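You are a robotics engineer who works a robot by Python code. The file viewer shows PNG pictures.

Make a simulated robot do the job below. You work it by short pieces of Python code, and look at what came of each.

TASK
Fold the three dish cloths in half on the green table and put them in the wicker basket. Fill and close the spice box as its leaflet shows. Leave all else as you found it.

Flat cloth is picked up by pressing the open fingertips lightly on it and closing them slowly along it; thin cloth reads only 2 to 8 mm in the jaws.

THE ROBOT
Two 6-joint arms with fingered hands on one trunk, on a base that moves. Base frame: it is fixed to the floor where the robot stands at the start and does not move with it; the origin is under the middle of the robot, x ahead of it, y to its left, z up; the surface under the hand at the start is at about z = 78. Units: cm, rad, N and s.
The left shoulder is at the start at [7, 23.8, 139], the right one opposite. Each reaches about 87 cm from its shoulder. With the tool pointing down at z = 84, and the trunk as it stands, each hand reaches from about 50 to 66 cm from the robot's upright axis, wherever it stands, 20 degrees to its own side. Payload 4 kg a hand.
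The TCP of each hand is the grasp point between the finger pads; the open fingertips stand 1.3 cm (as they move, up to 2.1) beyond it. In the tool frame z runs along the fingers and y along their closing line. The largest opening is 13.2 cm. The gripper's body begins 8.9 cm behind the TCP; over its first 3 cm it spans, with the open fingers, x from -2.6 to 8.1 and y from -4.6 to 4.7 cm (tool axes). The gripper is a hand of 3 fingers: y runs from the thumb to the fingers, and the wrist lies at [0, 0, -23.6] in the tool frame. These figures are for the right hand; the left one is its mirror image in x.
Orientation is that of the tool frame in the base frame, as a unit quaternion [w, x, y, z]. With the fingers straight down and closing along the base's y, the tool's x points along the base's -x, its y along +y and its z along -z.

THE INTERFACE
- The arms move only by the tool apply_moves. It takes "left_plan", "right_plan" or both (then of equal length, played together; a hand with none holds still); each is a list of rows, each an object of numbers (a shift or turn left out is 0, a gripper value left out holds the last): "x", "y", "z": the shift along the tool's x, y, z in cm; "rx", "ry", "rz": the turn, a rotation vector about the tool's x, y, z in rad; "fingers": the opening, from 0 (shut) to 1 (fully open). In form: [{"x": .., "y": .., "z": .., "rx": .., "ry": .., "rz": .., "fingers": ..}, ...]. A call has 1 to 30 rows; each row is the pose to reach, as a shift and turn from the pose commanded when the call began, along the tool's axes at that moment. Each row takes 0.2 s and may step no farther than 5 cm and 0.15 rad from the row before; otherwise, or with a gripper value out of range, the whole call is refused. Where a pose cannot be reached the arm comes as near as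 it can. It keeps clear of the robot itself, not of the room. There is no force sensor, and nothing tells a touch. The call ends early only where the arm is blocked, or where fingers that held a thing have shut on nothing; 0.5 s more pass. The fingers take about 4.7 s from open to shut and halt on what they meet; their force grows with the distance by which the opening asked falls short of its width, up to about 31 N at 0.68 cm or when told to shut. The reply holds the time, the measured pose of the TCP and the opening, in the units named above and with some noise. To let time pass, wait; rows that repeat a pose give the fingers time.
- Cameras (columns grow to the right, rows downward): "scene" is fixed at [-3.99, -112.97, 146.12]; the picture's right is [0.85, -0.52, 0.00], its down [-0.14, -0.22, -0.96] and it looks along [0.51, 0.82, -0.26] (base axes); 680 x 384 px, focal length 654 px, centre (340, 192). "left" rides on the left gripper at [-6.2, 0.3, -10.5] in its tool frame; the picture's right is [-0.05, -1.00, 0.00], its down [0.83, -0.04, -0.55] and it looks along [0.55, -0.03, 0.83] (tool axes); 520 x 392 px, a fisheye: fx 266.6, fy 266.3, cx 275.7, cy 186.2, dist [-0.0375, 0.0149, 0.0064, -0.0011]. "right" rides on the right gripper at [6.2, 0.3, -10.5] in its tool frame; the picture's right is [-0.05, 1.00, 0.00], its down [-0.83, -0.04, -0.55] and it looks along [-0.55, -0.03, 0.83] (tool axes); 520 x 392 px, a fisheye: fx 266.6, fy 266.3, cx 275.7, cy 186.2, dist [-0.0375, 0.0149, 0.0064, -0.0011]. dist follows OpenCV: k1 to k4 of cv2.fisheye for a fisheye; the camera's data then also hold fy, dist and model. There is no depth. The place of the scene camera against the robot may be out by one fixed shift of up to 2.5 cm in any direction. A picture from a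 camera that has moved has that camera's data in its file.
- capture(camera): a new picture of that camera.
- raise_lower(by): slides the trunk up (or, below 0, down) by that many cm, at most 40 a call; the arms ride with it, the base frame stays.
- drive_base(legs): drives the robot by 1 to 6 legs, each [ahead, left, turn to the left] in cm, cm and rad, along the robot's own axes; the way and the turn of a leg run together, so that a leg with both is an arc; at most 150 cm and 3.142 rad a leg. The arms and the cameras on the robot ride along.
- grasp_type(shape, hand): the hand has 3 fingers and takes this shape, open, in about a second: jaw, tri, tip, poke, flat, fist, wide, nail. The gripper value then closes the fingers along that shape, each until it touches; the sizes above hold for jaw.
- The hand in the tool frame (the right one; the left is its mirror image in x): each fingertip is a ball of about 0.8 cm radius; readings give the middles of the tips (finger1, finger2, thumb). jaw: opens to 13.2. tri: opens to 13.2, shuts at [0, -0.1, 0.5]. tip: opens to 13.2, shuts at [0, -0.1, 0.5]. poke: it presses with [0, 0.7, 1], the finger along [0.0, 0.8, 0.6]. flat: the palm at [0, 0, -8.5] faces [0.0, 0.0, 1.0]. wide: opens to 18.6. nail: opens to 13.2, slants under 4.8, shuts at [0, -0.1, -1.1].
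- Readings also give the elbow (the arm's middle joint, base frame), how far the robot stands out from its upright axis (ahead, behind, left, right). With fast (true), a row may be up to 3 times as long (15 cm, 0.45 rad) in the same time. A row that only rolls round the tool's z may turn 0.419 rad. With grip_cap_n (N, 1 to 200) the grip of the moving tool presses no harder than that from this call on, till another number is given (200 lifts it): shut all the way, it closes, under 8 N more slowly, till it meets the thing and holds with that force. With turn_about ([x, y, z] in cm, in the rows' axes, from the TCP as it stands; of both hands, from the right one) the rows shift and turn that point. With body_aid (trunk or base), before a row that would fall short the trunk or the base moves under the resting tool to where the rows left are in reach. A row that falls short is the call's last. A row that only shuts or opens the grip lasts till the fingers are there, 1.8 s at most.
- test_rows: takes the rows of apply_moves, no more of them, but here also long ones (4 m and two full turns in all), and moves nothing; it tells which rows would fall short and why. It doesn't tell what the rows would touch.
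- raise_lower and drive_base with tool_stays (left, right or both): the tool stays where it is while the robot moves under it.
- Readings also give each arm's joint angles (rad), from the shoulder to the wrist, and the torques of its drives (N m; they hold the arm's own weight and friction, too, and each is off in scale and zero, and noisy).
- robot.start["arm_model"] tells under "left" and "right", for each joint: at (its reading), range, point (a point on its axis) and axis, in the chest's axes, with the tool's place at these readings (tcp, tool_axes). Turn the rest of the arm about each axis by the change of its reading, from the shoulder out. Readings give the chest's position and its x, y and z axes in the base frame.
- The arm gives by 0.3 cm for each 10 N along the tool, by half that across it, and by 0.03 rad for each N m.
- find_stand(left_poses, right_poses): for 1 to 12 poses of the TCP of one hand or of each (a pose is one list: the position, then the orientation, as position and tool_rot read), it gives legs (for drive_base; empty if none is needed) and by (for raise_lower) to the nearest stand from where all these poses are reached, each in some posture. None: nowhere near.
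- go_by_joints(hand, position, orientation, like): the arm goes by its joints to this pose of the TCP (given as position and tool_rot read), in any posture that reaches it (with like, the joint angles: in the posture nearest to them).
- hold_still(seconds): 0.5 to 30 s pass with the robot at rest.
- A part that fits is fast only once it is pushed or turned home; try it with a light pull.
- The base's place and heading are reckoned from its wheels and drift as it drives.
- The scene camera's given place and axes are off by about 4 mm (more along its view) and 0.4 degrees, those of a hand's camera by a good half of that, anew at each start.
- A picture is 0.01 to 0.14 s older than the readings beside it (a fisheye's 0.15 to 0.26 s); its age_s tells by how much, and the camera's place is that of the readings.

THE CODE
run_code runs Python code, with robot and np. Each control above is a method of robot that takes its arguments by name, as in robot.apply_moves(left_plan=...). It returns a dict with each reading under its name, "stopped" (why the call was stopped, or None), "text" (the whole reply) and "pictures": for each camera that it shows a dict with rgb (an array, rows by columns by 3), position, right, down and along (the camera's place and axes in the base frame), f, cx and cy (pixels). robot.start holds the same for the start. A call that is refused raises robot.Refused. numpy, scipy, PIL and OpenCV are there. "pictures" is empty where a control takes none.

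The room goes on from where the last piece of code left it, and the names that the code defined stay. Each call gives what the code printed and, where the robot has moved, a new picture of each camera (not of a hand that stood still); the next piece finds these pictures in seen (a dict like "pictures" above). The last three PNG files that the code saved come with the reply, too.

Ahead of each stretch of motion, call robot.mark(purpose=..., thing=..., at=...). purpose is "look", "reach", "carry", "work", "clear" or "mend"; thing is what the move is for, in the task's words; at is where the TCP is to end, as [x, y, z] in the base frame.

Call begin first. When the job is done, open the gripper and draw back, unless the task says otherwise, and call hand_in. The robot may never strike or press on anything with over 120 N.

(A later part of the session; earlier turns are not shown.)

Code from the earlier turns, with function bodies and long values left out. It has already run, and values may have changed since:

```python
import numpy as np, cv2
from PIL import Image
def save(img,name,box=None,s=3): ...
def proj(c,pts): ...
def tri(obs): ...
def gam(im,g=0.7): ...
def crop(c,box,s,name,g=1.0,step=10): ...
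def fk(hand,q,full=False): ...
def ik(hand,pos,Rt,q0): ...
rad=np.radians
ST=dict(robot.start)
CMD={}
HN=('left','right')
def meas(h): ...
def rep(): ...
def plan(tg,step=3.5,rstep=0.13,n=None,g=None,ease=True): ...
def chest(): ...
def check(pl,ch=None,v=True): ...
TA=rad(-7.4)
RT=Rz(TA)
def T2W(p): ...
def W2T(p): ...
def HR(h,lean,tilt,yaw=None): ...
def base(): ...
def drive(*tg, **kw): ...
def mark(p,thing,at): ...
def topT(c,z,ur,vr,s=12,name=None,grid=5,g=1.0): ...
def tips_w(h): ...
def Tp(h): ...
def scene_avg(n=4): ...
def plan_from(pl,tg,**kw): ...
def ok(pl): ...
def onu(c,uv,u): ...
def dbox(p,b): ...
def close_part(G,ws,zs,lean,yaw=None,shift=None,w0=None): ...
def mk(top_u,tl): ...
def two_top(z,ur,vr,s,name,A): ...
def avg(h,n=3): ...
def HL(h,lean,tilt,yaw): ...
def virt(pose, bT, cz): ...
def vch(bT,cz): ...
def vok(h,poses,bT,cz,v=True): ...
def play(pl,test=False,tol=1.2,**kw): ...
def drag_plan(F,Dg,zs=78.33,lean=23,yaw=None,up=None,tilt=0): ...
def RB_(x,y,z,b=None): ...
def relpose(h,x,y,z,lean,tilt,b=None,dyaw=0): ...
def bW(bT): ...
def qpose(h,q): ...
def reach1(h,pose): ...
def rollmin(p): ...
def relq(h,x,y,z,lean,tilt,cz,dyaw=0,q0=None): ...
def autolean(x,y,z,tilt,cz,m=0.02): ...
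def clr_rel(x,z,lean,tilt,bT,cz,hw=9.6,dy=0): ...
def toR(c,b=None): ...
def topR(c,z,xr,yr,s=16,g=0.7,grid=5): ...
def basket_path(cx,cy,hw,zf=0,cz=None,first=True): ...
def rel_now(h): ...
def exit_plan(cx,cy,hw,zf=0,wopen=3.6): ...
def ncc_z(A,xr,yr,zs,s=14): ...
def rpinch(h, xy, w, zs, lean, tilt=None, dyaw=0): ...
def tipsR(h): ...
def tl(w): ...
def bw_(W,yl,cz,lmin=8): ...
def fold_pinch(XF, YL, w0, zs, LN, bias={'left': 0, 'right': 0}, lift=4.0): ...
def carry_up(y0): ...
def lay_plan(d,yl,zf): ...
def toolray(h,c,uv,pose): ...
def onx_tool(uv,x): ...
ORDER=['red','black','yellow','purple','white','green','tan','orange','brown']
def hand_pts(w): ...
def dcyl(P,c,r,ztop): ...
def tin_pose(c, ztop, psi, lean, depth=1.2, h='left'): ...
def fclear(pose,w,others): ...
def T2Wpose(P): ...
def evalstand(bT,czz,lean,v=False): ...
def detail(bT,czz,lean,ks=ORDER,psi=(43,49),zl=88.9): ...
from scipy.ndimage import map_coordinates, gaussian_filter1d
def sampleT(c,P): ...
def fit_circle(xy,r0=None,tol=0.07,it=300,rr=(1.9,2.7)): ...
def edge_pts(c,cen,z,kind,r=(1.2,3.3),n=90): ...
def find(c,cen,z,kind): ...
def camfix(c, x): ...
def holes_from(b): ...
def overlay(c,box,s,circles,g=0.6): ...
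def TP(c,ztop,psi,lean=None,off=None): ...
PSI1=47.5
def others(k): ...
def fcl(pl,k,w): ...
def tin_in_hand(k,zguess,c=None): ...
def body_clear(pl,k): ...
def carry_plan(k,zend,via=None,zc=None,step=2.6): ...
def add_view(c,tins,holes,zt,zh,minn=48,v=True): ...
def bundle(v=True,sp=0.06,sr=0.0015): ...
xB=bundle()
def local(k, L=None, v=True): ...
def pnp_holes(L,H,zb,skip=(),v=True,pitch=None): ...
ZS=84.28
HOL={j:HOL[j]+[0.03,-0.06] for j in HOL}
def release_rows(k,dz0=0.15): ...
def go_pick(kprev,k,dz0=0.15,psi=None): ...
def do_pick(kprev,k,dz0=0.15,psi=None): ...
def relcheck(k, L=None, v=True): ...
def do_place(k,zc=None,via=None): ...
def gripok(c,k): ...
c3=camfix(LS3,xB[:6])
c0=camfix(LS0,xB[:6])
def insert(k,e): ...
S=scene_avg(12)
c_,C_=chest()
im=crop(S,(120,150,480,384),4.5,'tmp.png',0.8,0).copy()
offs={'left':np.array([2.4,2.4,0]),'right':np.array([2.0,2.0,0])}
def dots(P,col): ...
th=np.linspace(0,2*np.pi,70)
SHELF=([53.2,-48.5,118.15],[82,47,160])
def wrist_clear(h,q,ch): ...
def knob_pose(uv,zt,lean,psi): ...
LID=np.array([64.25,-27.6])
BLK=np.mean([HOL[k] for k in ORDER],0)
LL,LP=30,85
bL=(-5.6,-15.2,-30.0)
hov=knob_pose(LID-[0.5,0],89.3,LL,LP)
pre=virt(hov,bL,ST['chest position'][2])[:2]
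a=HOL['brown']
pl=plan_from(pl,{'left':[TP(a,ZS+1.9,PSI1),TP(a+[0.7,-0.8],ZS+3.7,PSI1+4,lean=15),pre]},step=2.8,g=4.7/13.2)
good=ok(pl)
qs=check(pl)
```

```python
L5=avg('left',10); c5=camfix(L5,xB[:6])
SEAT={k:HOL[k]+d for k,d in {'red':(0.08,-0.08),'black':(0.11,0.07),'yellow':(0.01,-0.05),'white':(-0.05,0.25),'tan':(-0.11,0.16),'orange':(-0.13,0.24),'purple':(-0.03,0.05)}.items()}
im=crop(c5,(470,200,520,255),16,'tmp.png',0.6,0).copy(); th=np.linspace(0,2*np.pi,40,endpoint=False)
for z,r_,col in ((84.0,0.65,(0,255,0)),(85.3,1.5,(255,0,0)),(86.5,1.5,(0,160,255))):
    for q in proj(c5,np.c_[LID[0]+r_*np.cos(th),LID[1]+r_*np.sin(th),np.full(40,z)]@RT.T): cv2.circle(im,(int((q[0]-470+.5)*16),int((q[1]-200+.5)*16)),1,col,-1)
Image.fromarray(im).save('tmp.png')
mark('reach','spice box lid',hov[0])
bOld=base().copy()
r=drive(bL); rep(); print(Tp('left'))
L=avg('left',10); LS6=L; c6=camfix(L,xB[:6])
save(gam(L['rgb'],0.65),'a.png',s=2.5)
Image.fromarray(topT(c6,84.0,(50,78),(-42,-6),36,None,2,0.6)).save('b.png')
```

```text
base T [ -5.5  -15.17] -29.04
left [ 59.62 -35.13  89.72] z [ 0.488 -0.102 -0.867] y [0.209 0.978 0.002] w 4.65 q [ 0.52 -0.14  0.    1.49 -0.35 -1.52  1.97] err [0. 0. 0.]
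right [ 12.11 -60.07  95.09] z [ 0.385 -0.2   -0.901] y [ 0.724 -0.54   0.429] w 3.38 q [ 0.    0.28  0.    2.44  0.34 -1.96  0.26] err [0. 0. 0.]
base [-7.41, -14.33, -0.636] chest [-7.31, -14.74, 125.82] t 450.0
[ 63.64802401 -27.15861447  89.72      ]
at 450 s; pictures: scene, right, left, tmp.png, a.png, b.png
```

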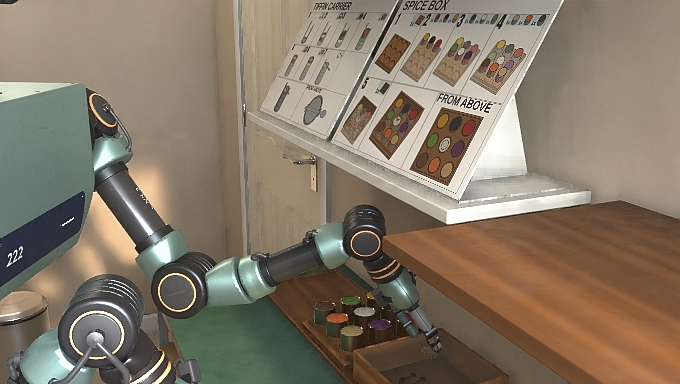

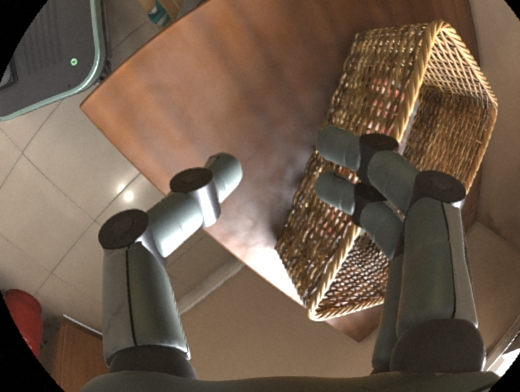

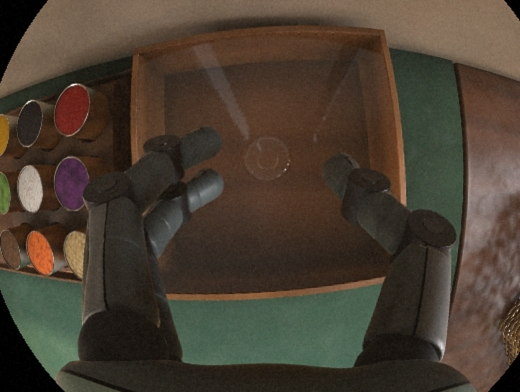

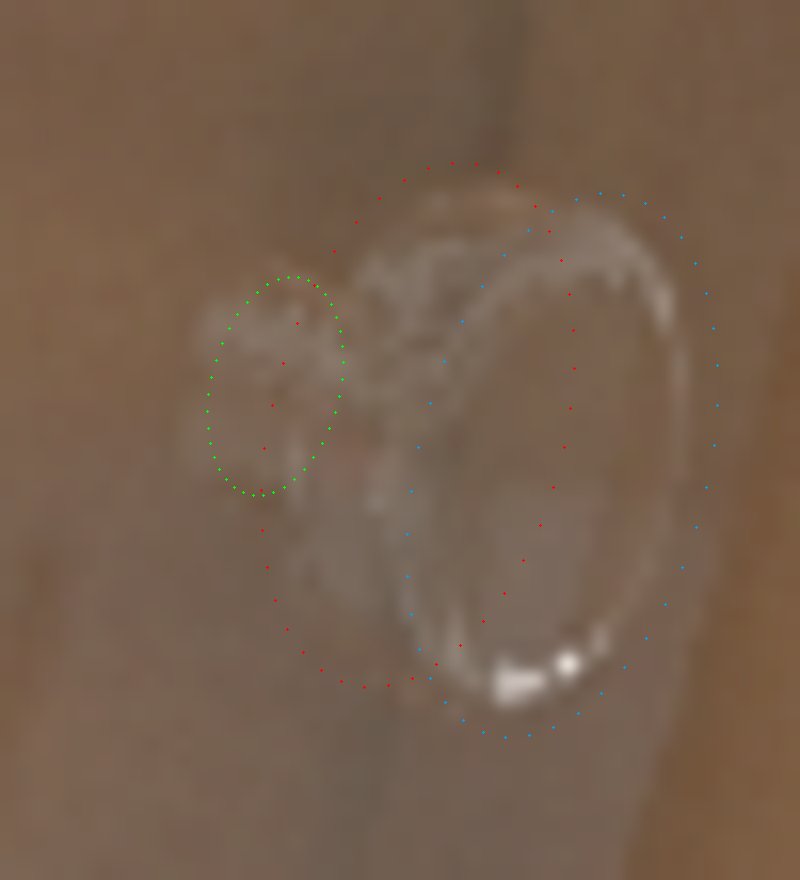

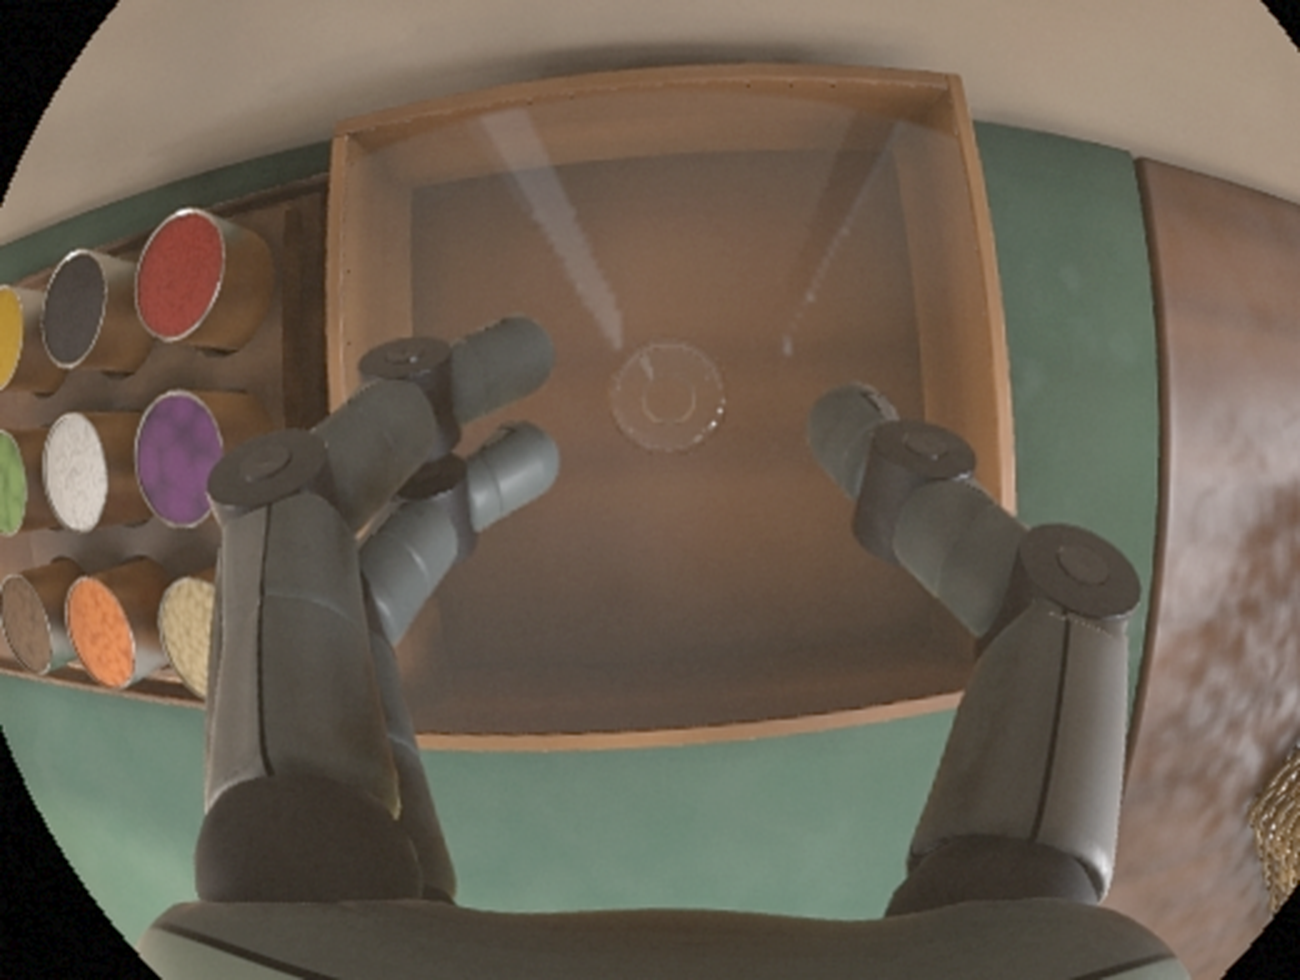

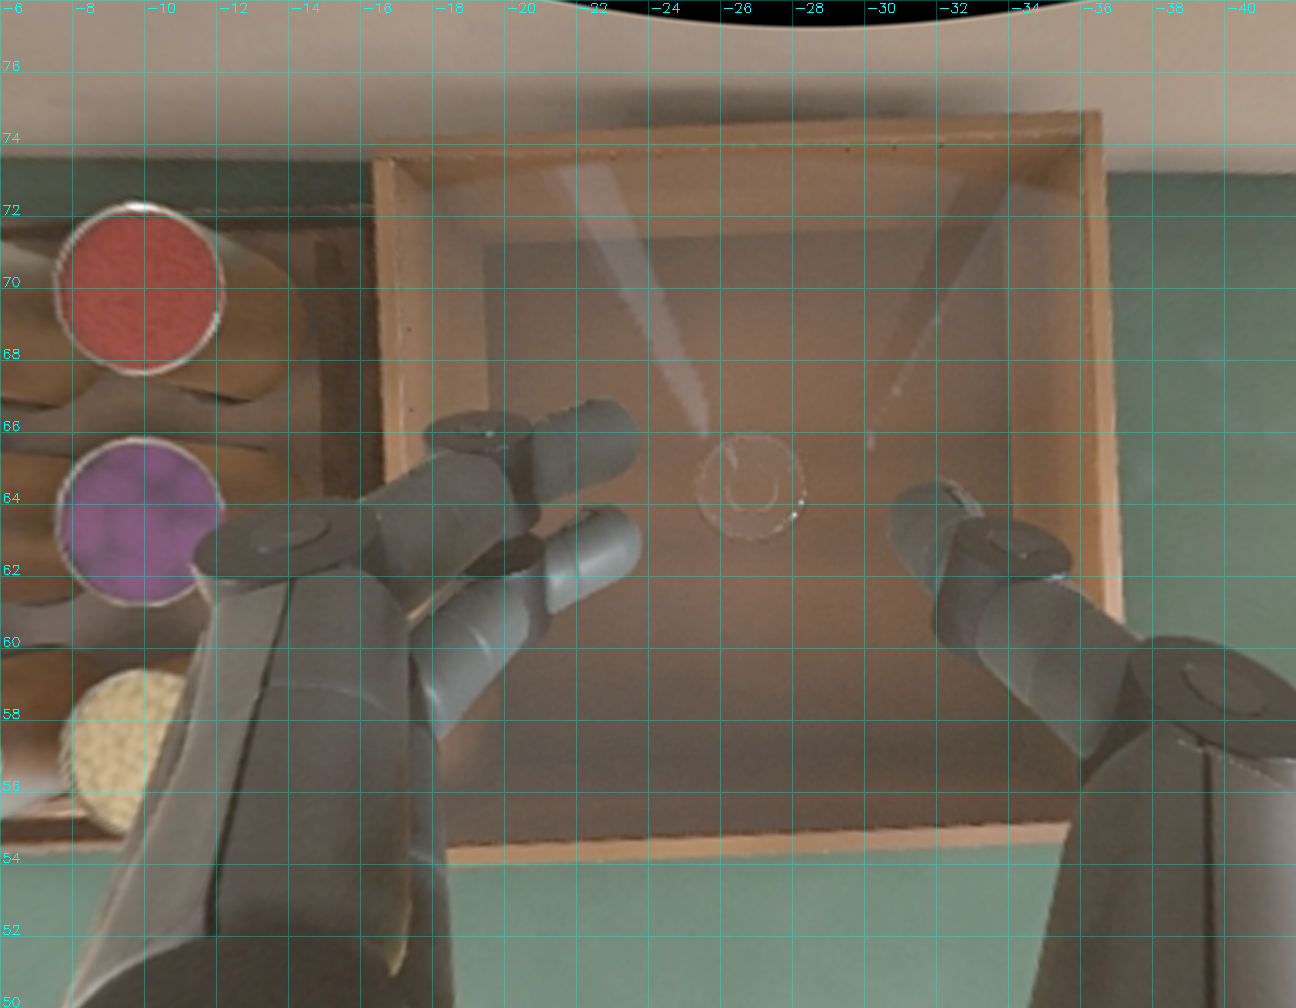

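```python
a=crop(c5,(400,75,430,105),16,'tmp.png',0.6,5); b=crop(c0,(88,12,118,42),16,'tmp.png',0.6,5); c_=crop(c3,(308,0,338,30),16,'tmp.png',0.6,5)
Image.fromarray(np.hstack([a,b,c_])).save('tmp.png')
def fit_block(c,cen,ang,ks=None,v=True,z=None):
    z=z or ZS; src=[];dst=[];rs=[]
    e1=np.array([np.cos(ang),np.sin(ang)]); e2=np.array([-e1[1],e1[0]]); M=np.array([e1,e2])
    a0=rad(1.86); M0=np.array([[np.cos(a0),np.sin(a0)],[-np.sin(a0),np.cos(a0)]])
    for k in ks or SEAT:
        loc=M0@(SEAT[k]-BLK); g=cen+M.T@loc; f=find(c,g,z,'tin')
        if f and len(f[2])>=45 and np.linalg.norm(f[0]-g)<1.2: src.append(loc); dst.append(f[0]); rs.append(f[1])
    src=np.array(src); dst=np.array(dst); zs=(src-src.mean(0))@[1,1j]; zd=(dst-dst.mean(0))@[1,1j]
    m=(zd*zs.conj()).sum()/(abs(zs)**2).sum(); cc=dst.mean(0)@[1,1j]-m*(src.mean(0)@[1,1j])
    if v: print(len(src),'tins: block centre',round(cc.real,2),round(cc.imag,2),'angle',np.degrees(np.angle(m)).round(2),'scale',abs(m).round(3),'r',np.round(rs,2),'res',np.abs(zd-m*zs).round(2))
    return np.array([cc.real,cc.imag]),np.angle(m),abs(m)
bc,ba,bs=fit_block(c6,BLK+[0.1,0.6],rad(1.9))
def fit_lid(c,cen,ang,z,half=10.05,v=True):
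    # outer edges of the lid's top: strongest edge across each side
    e1=np.array([np.cos(ang),np.sin(ang)]); e2=np.array([-e1[1],e1[0]]); out={}
    for nm,n,t in (('far',e1,e2),('near',-e1,e2),('left',e2,e1),('right',-e2,e1)):
        ts=np.arange(-9.3,9.4,0.3); rs=np.arange(half-0.33,half+0.5,0.02)
        P=cen+ts[:,None,None]*t+rs[None,:,None]*n; P=np.concatenate([P,np.full(P.shape[:2]+(1,),z)],-1)
        col,uv=sampleT(c,P); g=np.linalg.norm(gaussian_filter1d(col,2.5,axis=1,order=1),axis=-1); g=np.nan_to_num(g)
        j=g.argmax(1); rr=rs[j]; okk=(j>2)&(j<len(rs)-3)&(g.max(1)>0.8); best=None; rng=np.random.default_rng(0); ii=np.where(okk)[0]
        for _ in range(200):
            i=rng.choice(ii,2,replace=False); pf=np.polyfit(ts[i],rr[i],1); m=okk&(np.abs(np.polyval(pf,ts)-rr)<0.04)
            if best is None or m.sum()>best.sum(): best=m
        pf=np.polyfit(ts[best],rr[best],1); out[nm]=(pf[1],pf[0],best.sum())
    da=np.average([-out['far'][1],out['near'][1],out['left'][1],-out['right'][1]],weights=[out[k][2]**2 for k in('far','near','left','right')])
    cen2=cen+e1*(out['far'][0]-out['near'][0])/2+e2*(out['left'][0]-out['right'][0])/2
    if v: print('lid centre',cen2.round(2),'angle',np.degrees(ang+da).round(2),'size',round(out['far'][0]+out['near'][0],2),round(out['left'][0]+out['right'][0],2),{k:(round(np.degrees(o[1]),2),int(o[2])) for k,o in out.items()})
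    return cen2,ang+da,out
lc,la,o=fit_lid(c6,np.array([64.4,-26.85]),rad(2.1),84.0,10.1)
print(W2T(c6['position']))
```

```text
5 tins: block centre 63.31 -4.05 angle 2.31 scale 1.003 r [2.16 2.16 2.1  2.14 2.18] res [0.02 0.04 0.05 0.02 0.08]
lid centre [ 64.42 -26.88] angle 2.26 size 20.29 20.34 {'far': (np.float64(-0.11), 56), 'near': (np.float64(0.23), 57), 'left': (np.float64(0.04), 33), 'right': (np.float64(-0.18), 45)}
[ 63.81249651 -26.98849215 101.98134222]
at 450 s; pictures: tmp.png
```

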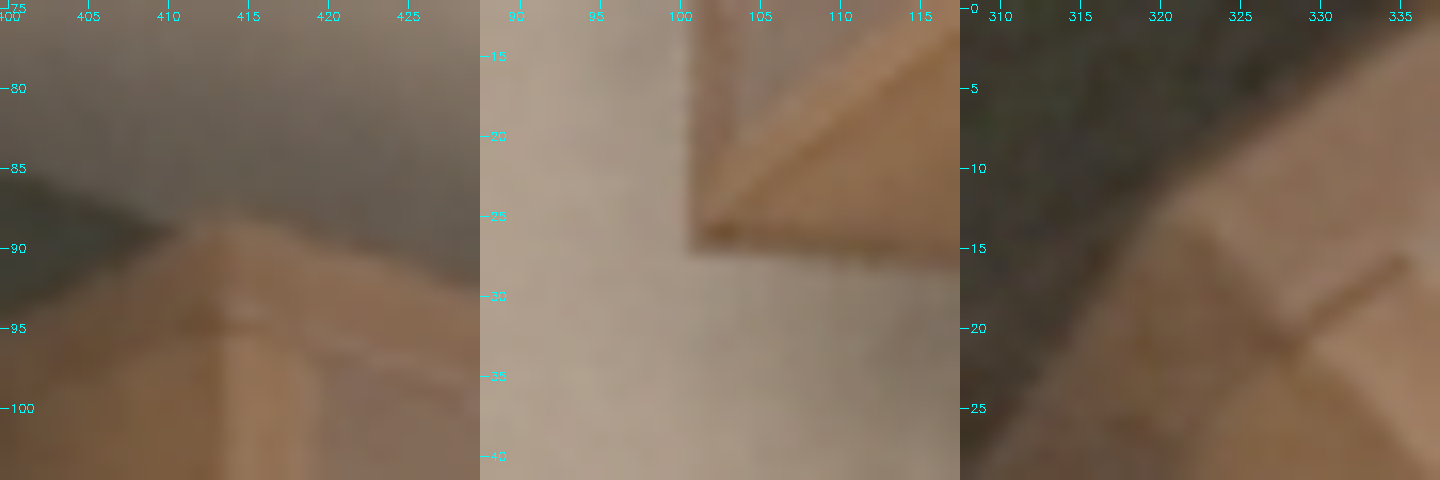

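```python
p,e=tri([(c5,(413.5,87.6)),(c0,(100.6,27.2)),(c3,(320.5,11.5))]); print(W2T(p).round(2),e)
# knob seen from the side (old odometry): shift by the block's offset
lo=lc-(bc-BLK)
for z0,zc0,zc1,r_ in ((84.1,85.3,86.4,1.33),):
    im=crop(c5,(470,200,520,255),16,'tmp.png',0.6,0).copy()
    for z,rr,col in ((z0,0.62,(0,255,0)),(zc0,r_,(255,0,0)),(zc1,r_,(0,160,255))):
        for q in proj(c5,np.c_[lo[0]+rr*np.cos(th),lo[1]+rr*np.sin(th),np.full(len(th),z)]@RT.T): cv2.circle(im,(int((q[0]-470+.5)*16),int((q[1]-200+.5)*16)),1,col,-1)
    im2=overlay(c6,(240,132,295,187),16,[(lc,z0,0.62,(0,255,0)),(lc,zc0,r_,(255,0,0)),(lc,zc1,r_,(0,160,255))],0.6)
Image.fromarray(np.hstack([im,im2])).save('tmp.png'); print(lo)
```

```text
[ 73.87 -16.86  84.32] [array([ 0.2, -0.5]), array([-0. , -1.3]), array([-2.8,  1.8])]
[ 64.356165   -27.20580332]
at 450 s; pictures: tmp.png
```

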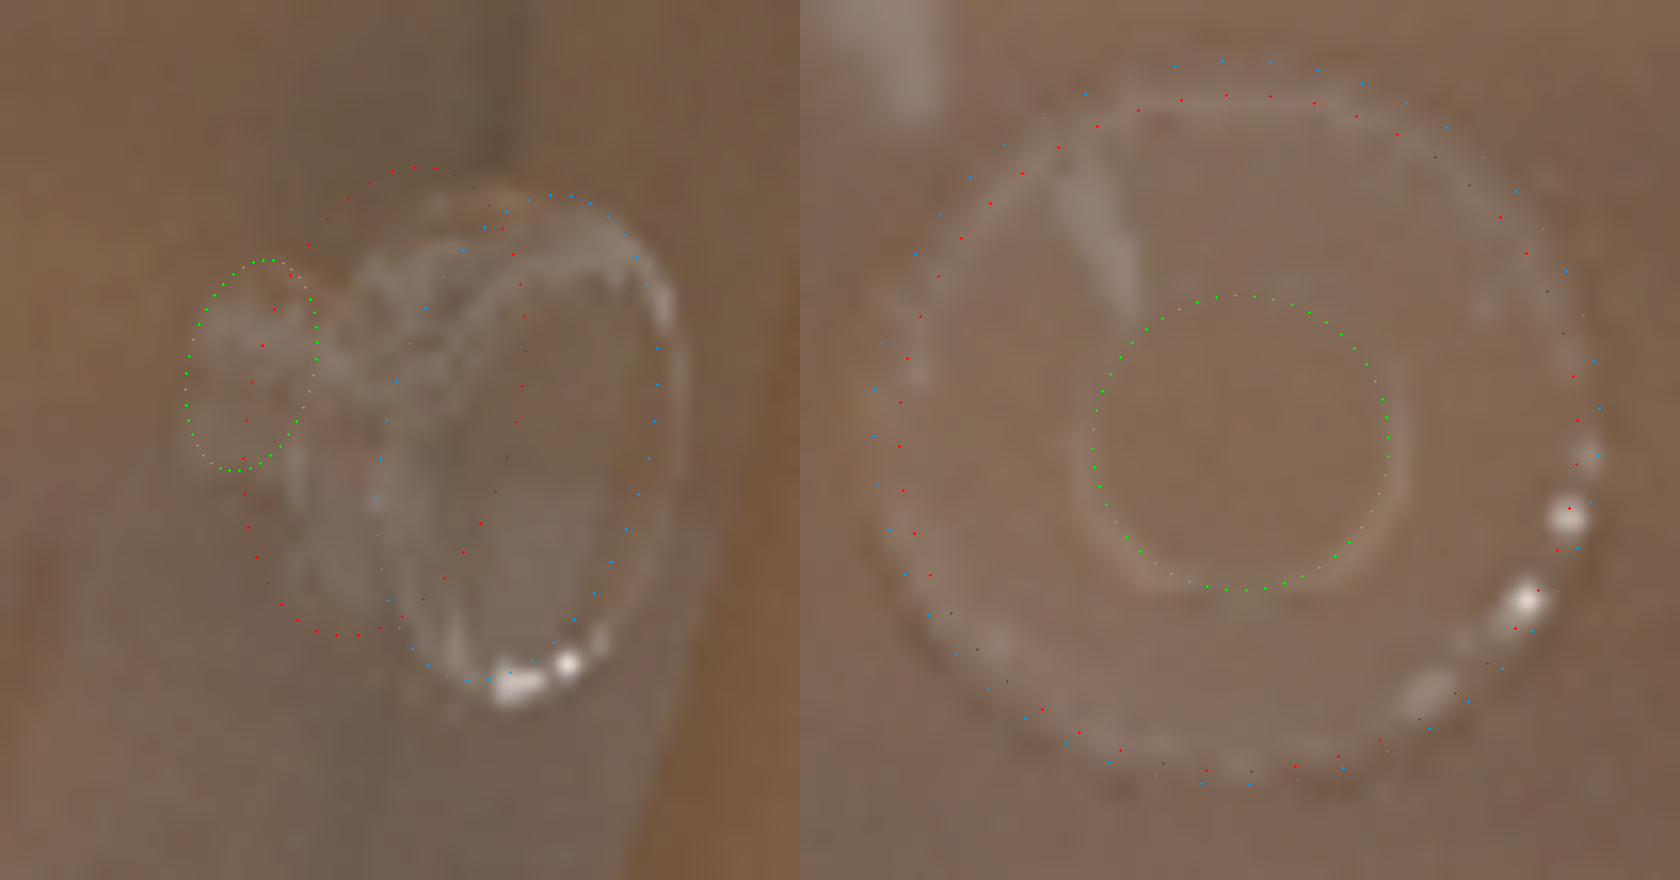

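```python
LL,LP=28,86; ZL=84.25; ZK=85.8
lc,la,o=fit_lid(c6,lc,la,ZL,10.0)
KN=lc.copy()
pl=plan({'left':[knob_pose(KN,ZK+1.8,LL,LP),knob_pose(KN,ZK,LL,LP)]},step=1.3,g=4.2/13.2)
print(len(pl['left']),ok(pl))
mark('reach','spice box lid',pl['left'][-1][0])
r=play(pl); print('down',W2T(tips_w('left')).round(2).tolist(),(meas('left')[0]-CMD['left'][0]).round(2))
L=avg('left',6); c7=camfix(L,xB[:6]); lc7,la7,o=fit_lid(c7,lc,la,ZL,10.0)
S=scene_avg(8); crop(S,(395,315,465,384),12,'s.png',0.7,5)
Image.fromarray(overlay(c7,(170,100,370,240),6,[(KN,86.1,1.33,(0,255,0))],0.6)).save('tmp.png')
```

```text
lid centre [ 64.41 -26.88] angle 2.27 size 20.01 20.05 {'far': (np.float64(0.05), 58), 'near': (np.float64(0.07), 57), 'left': (np.float64(-0.08), 33), 'right': (np.float64(-0.07), 45)}
3 True
down [[65.74, -24.22, 86.32], [63.62, -24.05, 85.13], [64.22, -29.98, 85.83]] [0.01 0.01 0.01]
lid centre [ 64.41 -26.77] angle 2.31 size 19.46 19.74 {'far': (np.float64(-0.0), 19), 'near': (np.float64(0.01), 44), 'left': (np.float64(0.97), 6), 'right': (np.float64(-0.05), 56)}
at 451 s; pictures: scene, left, s.png, tmp.png
```

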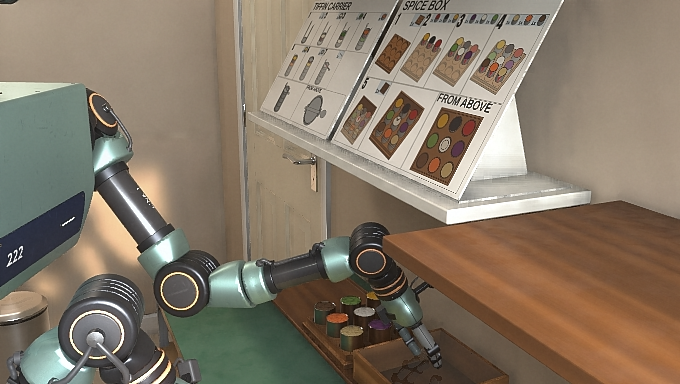

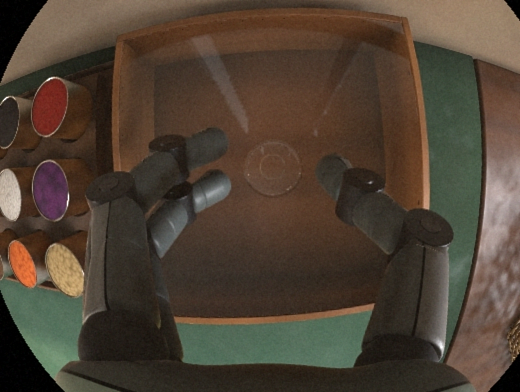

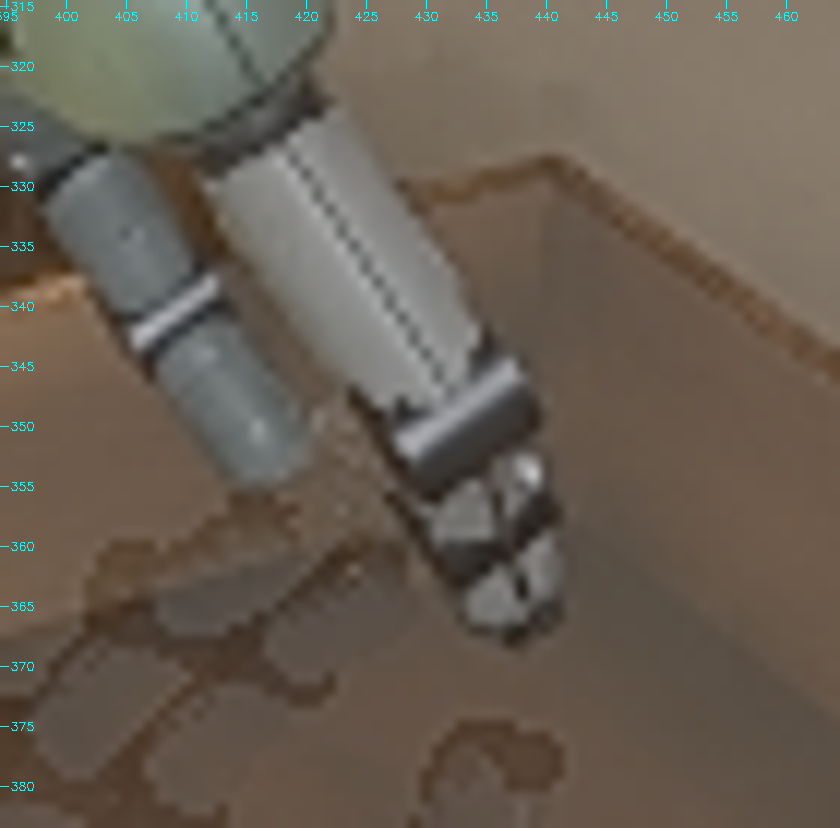

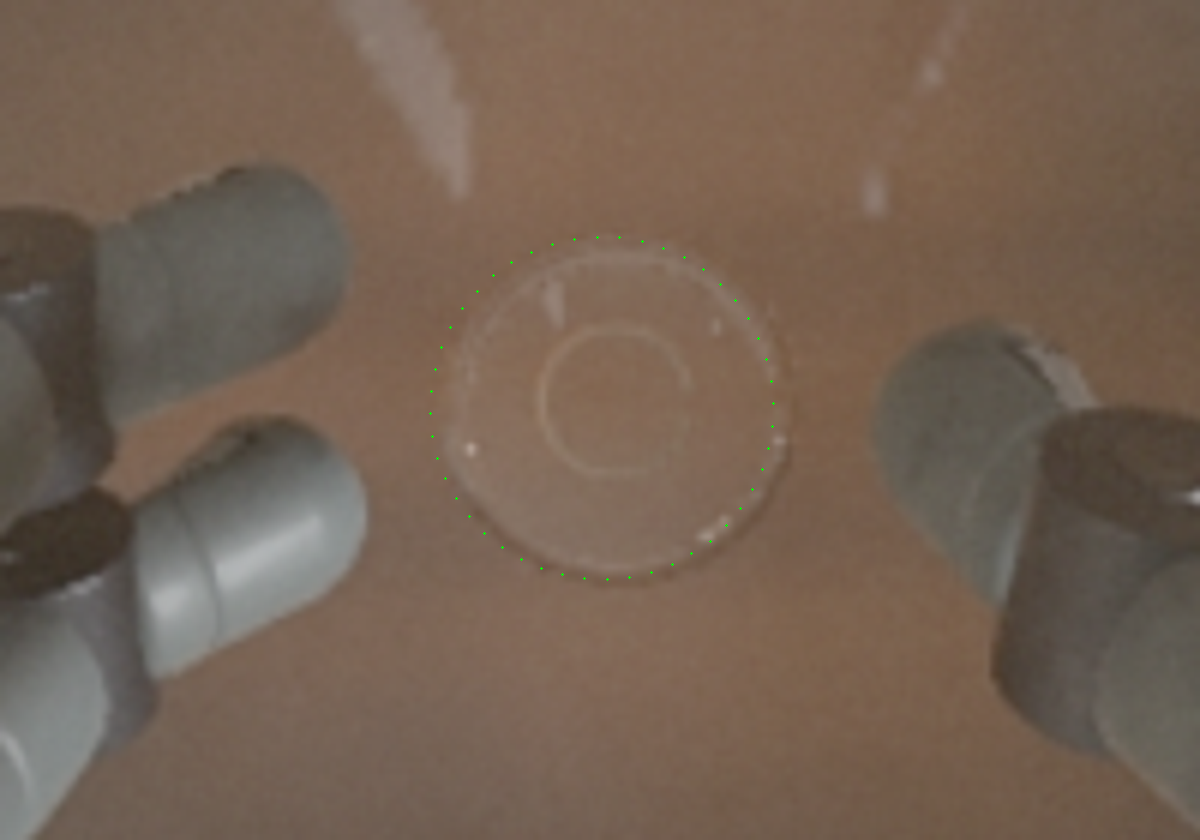

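```python
Image.fromarray(topT(c7,ZL,(51,77),(-40,-6),40,None,2,0.6)).save('b.png'); print(W2T(c7['position']))
bc7,ba7,bs7=fit_block(c7,bc,ba)
```

```text
[ 64.75608094 -26.84631383  98.45125571]
numpy/lib/_nanfunctions_impl.py:1216: RuntimeWarning: All-NaN slice encountered
  return fnb._ureduce(a, func=_nanmedian, keepdims=keepdims,
6 tins: block centre 63.34 -4.94 angle 2.29 scale 0.971 r [2.1  2.06 2.04 2.06 2.06 2.11] res [0.01 0.03 0.   0.03 0.02 0.09]
at 451 s; pictures: b.png
```

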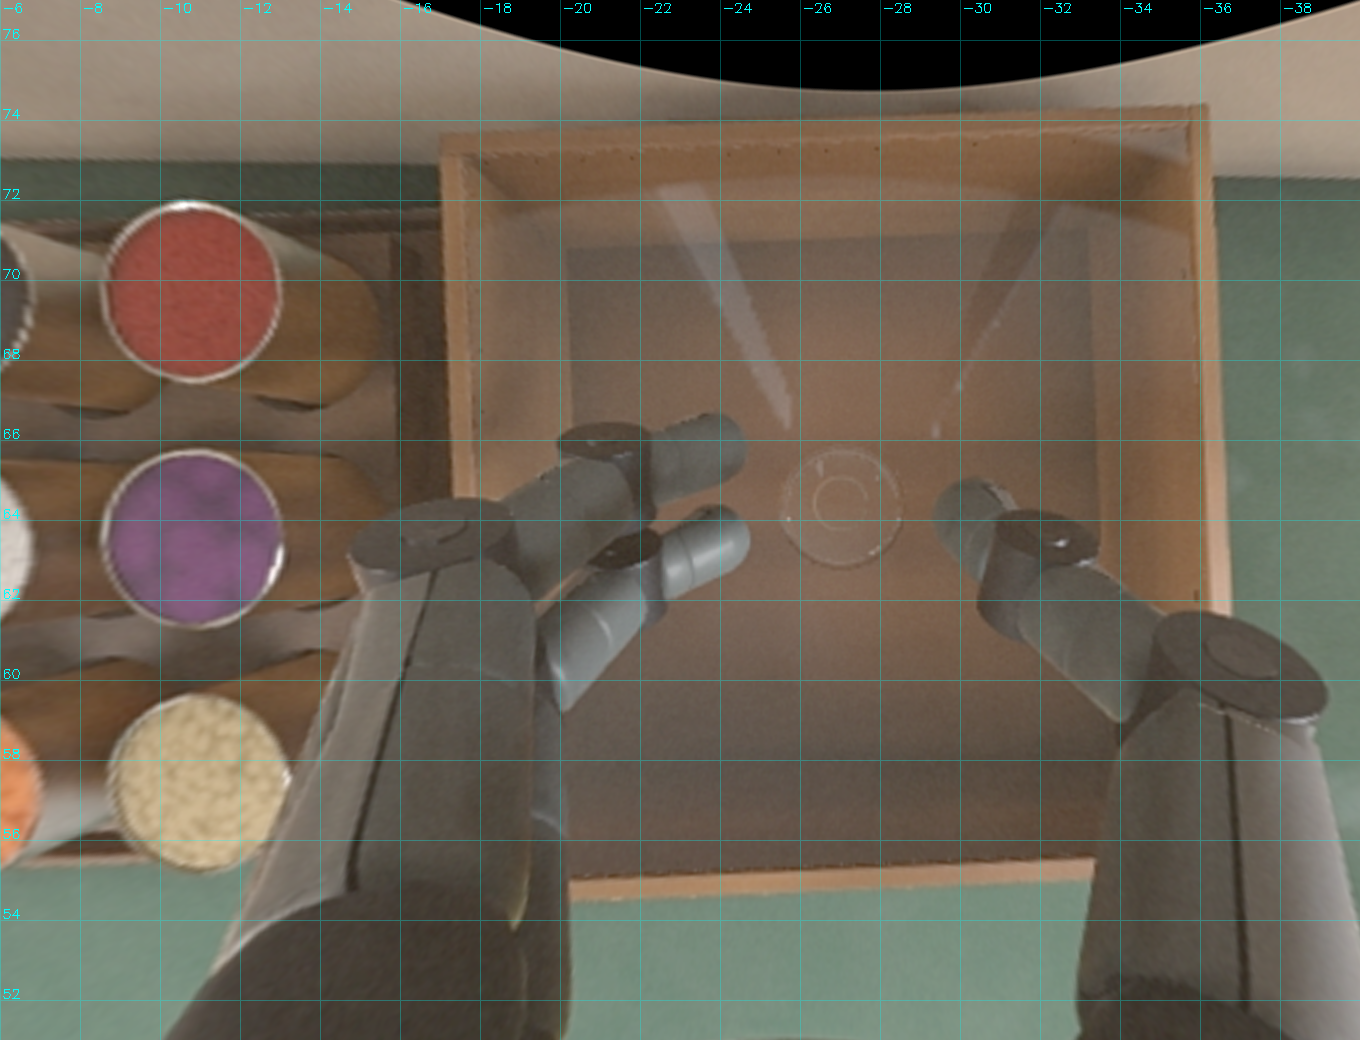

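```python
L=avg('left',6); c7=camfix(L,xB[:6]); print(L.get('age_s'),W2T(c7['position']))
lc7,la7,o=fit_lid(c7,lc,la,ZL,10.0); bc7,ba7,bs7=fit_block(c7,bc,ba)
Image.fromarray(overlay(c7,(170,100,370,240),6,[(KN,86.1,1.33,(0,255,0))],0.6)).save('tmp.png')
```

```text
0.218 [ 64.75608094 -26.84631383  98.45125571]
lid centre [ 64.49 -26.79] angle 2.41 size 19.62 19.7 {'far': (np.float64(-1.14), 20), 'near': (np.float64(0.03), 44), 'left': (np.float64(1.42), 7), 'right': (np.float64(-0.05), 56)}
6 tins: block centre 63.34 -4.94 angle 2.25 scale 0.971 r [2.1  2.06 2.04 2.06 2.07 2.11] res [0.02 0.03 0.01 0.04 0.01 0.09]
at 451 s; pictures: tmp.png
```

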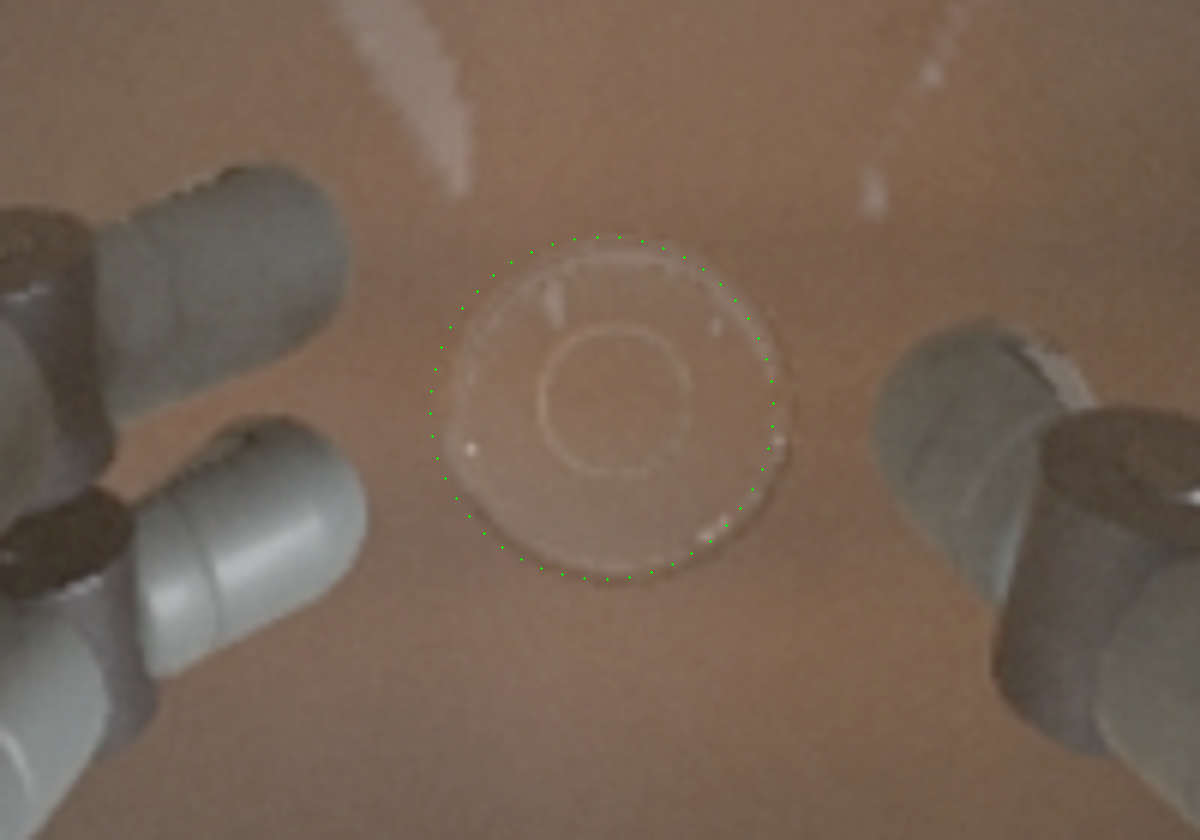

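```python
WK=1.4
p0,R0=CMD['left']; p0=p0+T2W([0,-0.08,-0.05])
mark('carry','spice box lid',knob_pose(bc,ZK+1.15,LL,LP)[0])
r=play({'left':[(p0,R0,3.4/13.2),(p0,R0,WK/13.2),(p0,R0,WK/13.2)]},grip_cap_n=20)
print('grip',ST['left_grip_width'],np.round(ST['left_fingertips'],2).tolist(),(meas('left')[0]-CMD['left'][0]).round(2))
if 1.7<ST['left_grip_width']<2.8:
    r=play({'left':[(p0+[0,0,d],R0,WK/13.2) for d in (0.3,0.8,1.3,1.6,1.6,1.6)]})
    print('lifted',ST['left_grip_width'],np.round(ST['left_fingertips'],2).tolist(),(meas('left')[0]-CMD['left'][0]).round(2))
L=avg('left',6); c8=camfix(L,xB[:6])
S=scene_avg(8); crop(S,(330,290,520,384),9,'s.png',0.7,10)
Image.fromarray(topT(c8,ZL+1.55,(51,77),(-40,-6),40,None,2,0.6)).save('b.png')
```

```text
grip 2.19 [[-1.2, 1.86, 0.51], [1.29, 1.42, 0.46], [0.03, -1.67, 0.28]] [ 0.03  0.01 -0.05]
lifted 1.91 [[-1.16, 1.8, 0.5], [1.29, 1.42, 0.46], [0.01, -1.62, 0.27]] [ 0.05 -0.01  0.01]
at 455 s; pictures: scene, left, s.png, b.png
```

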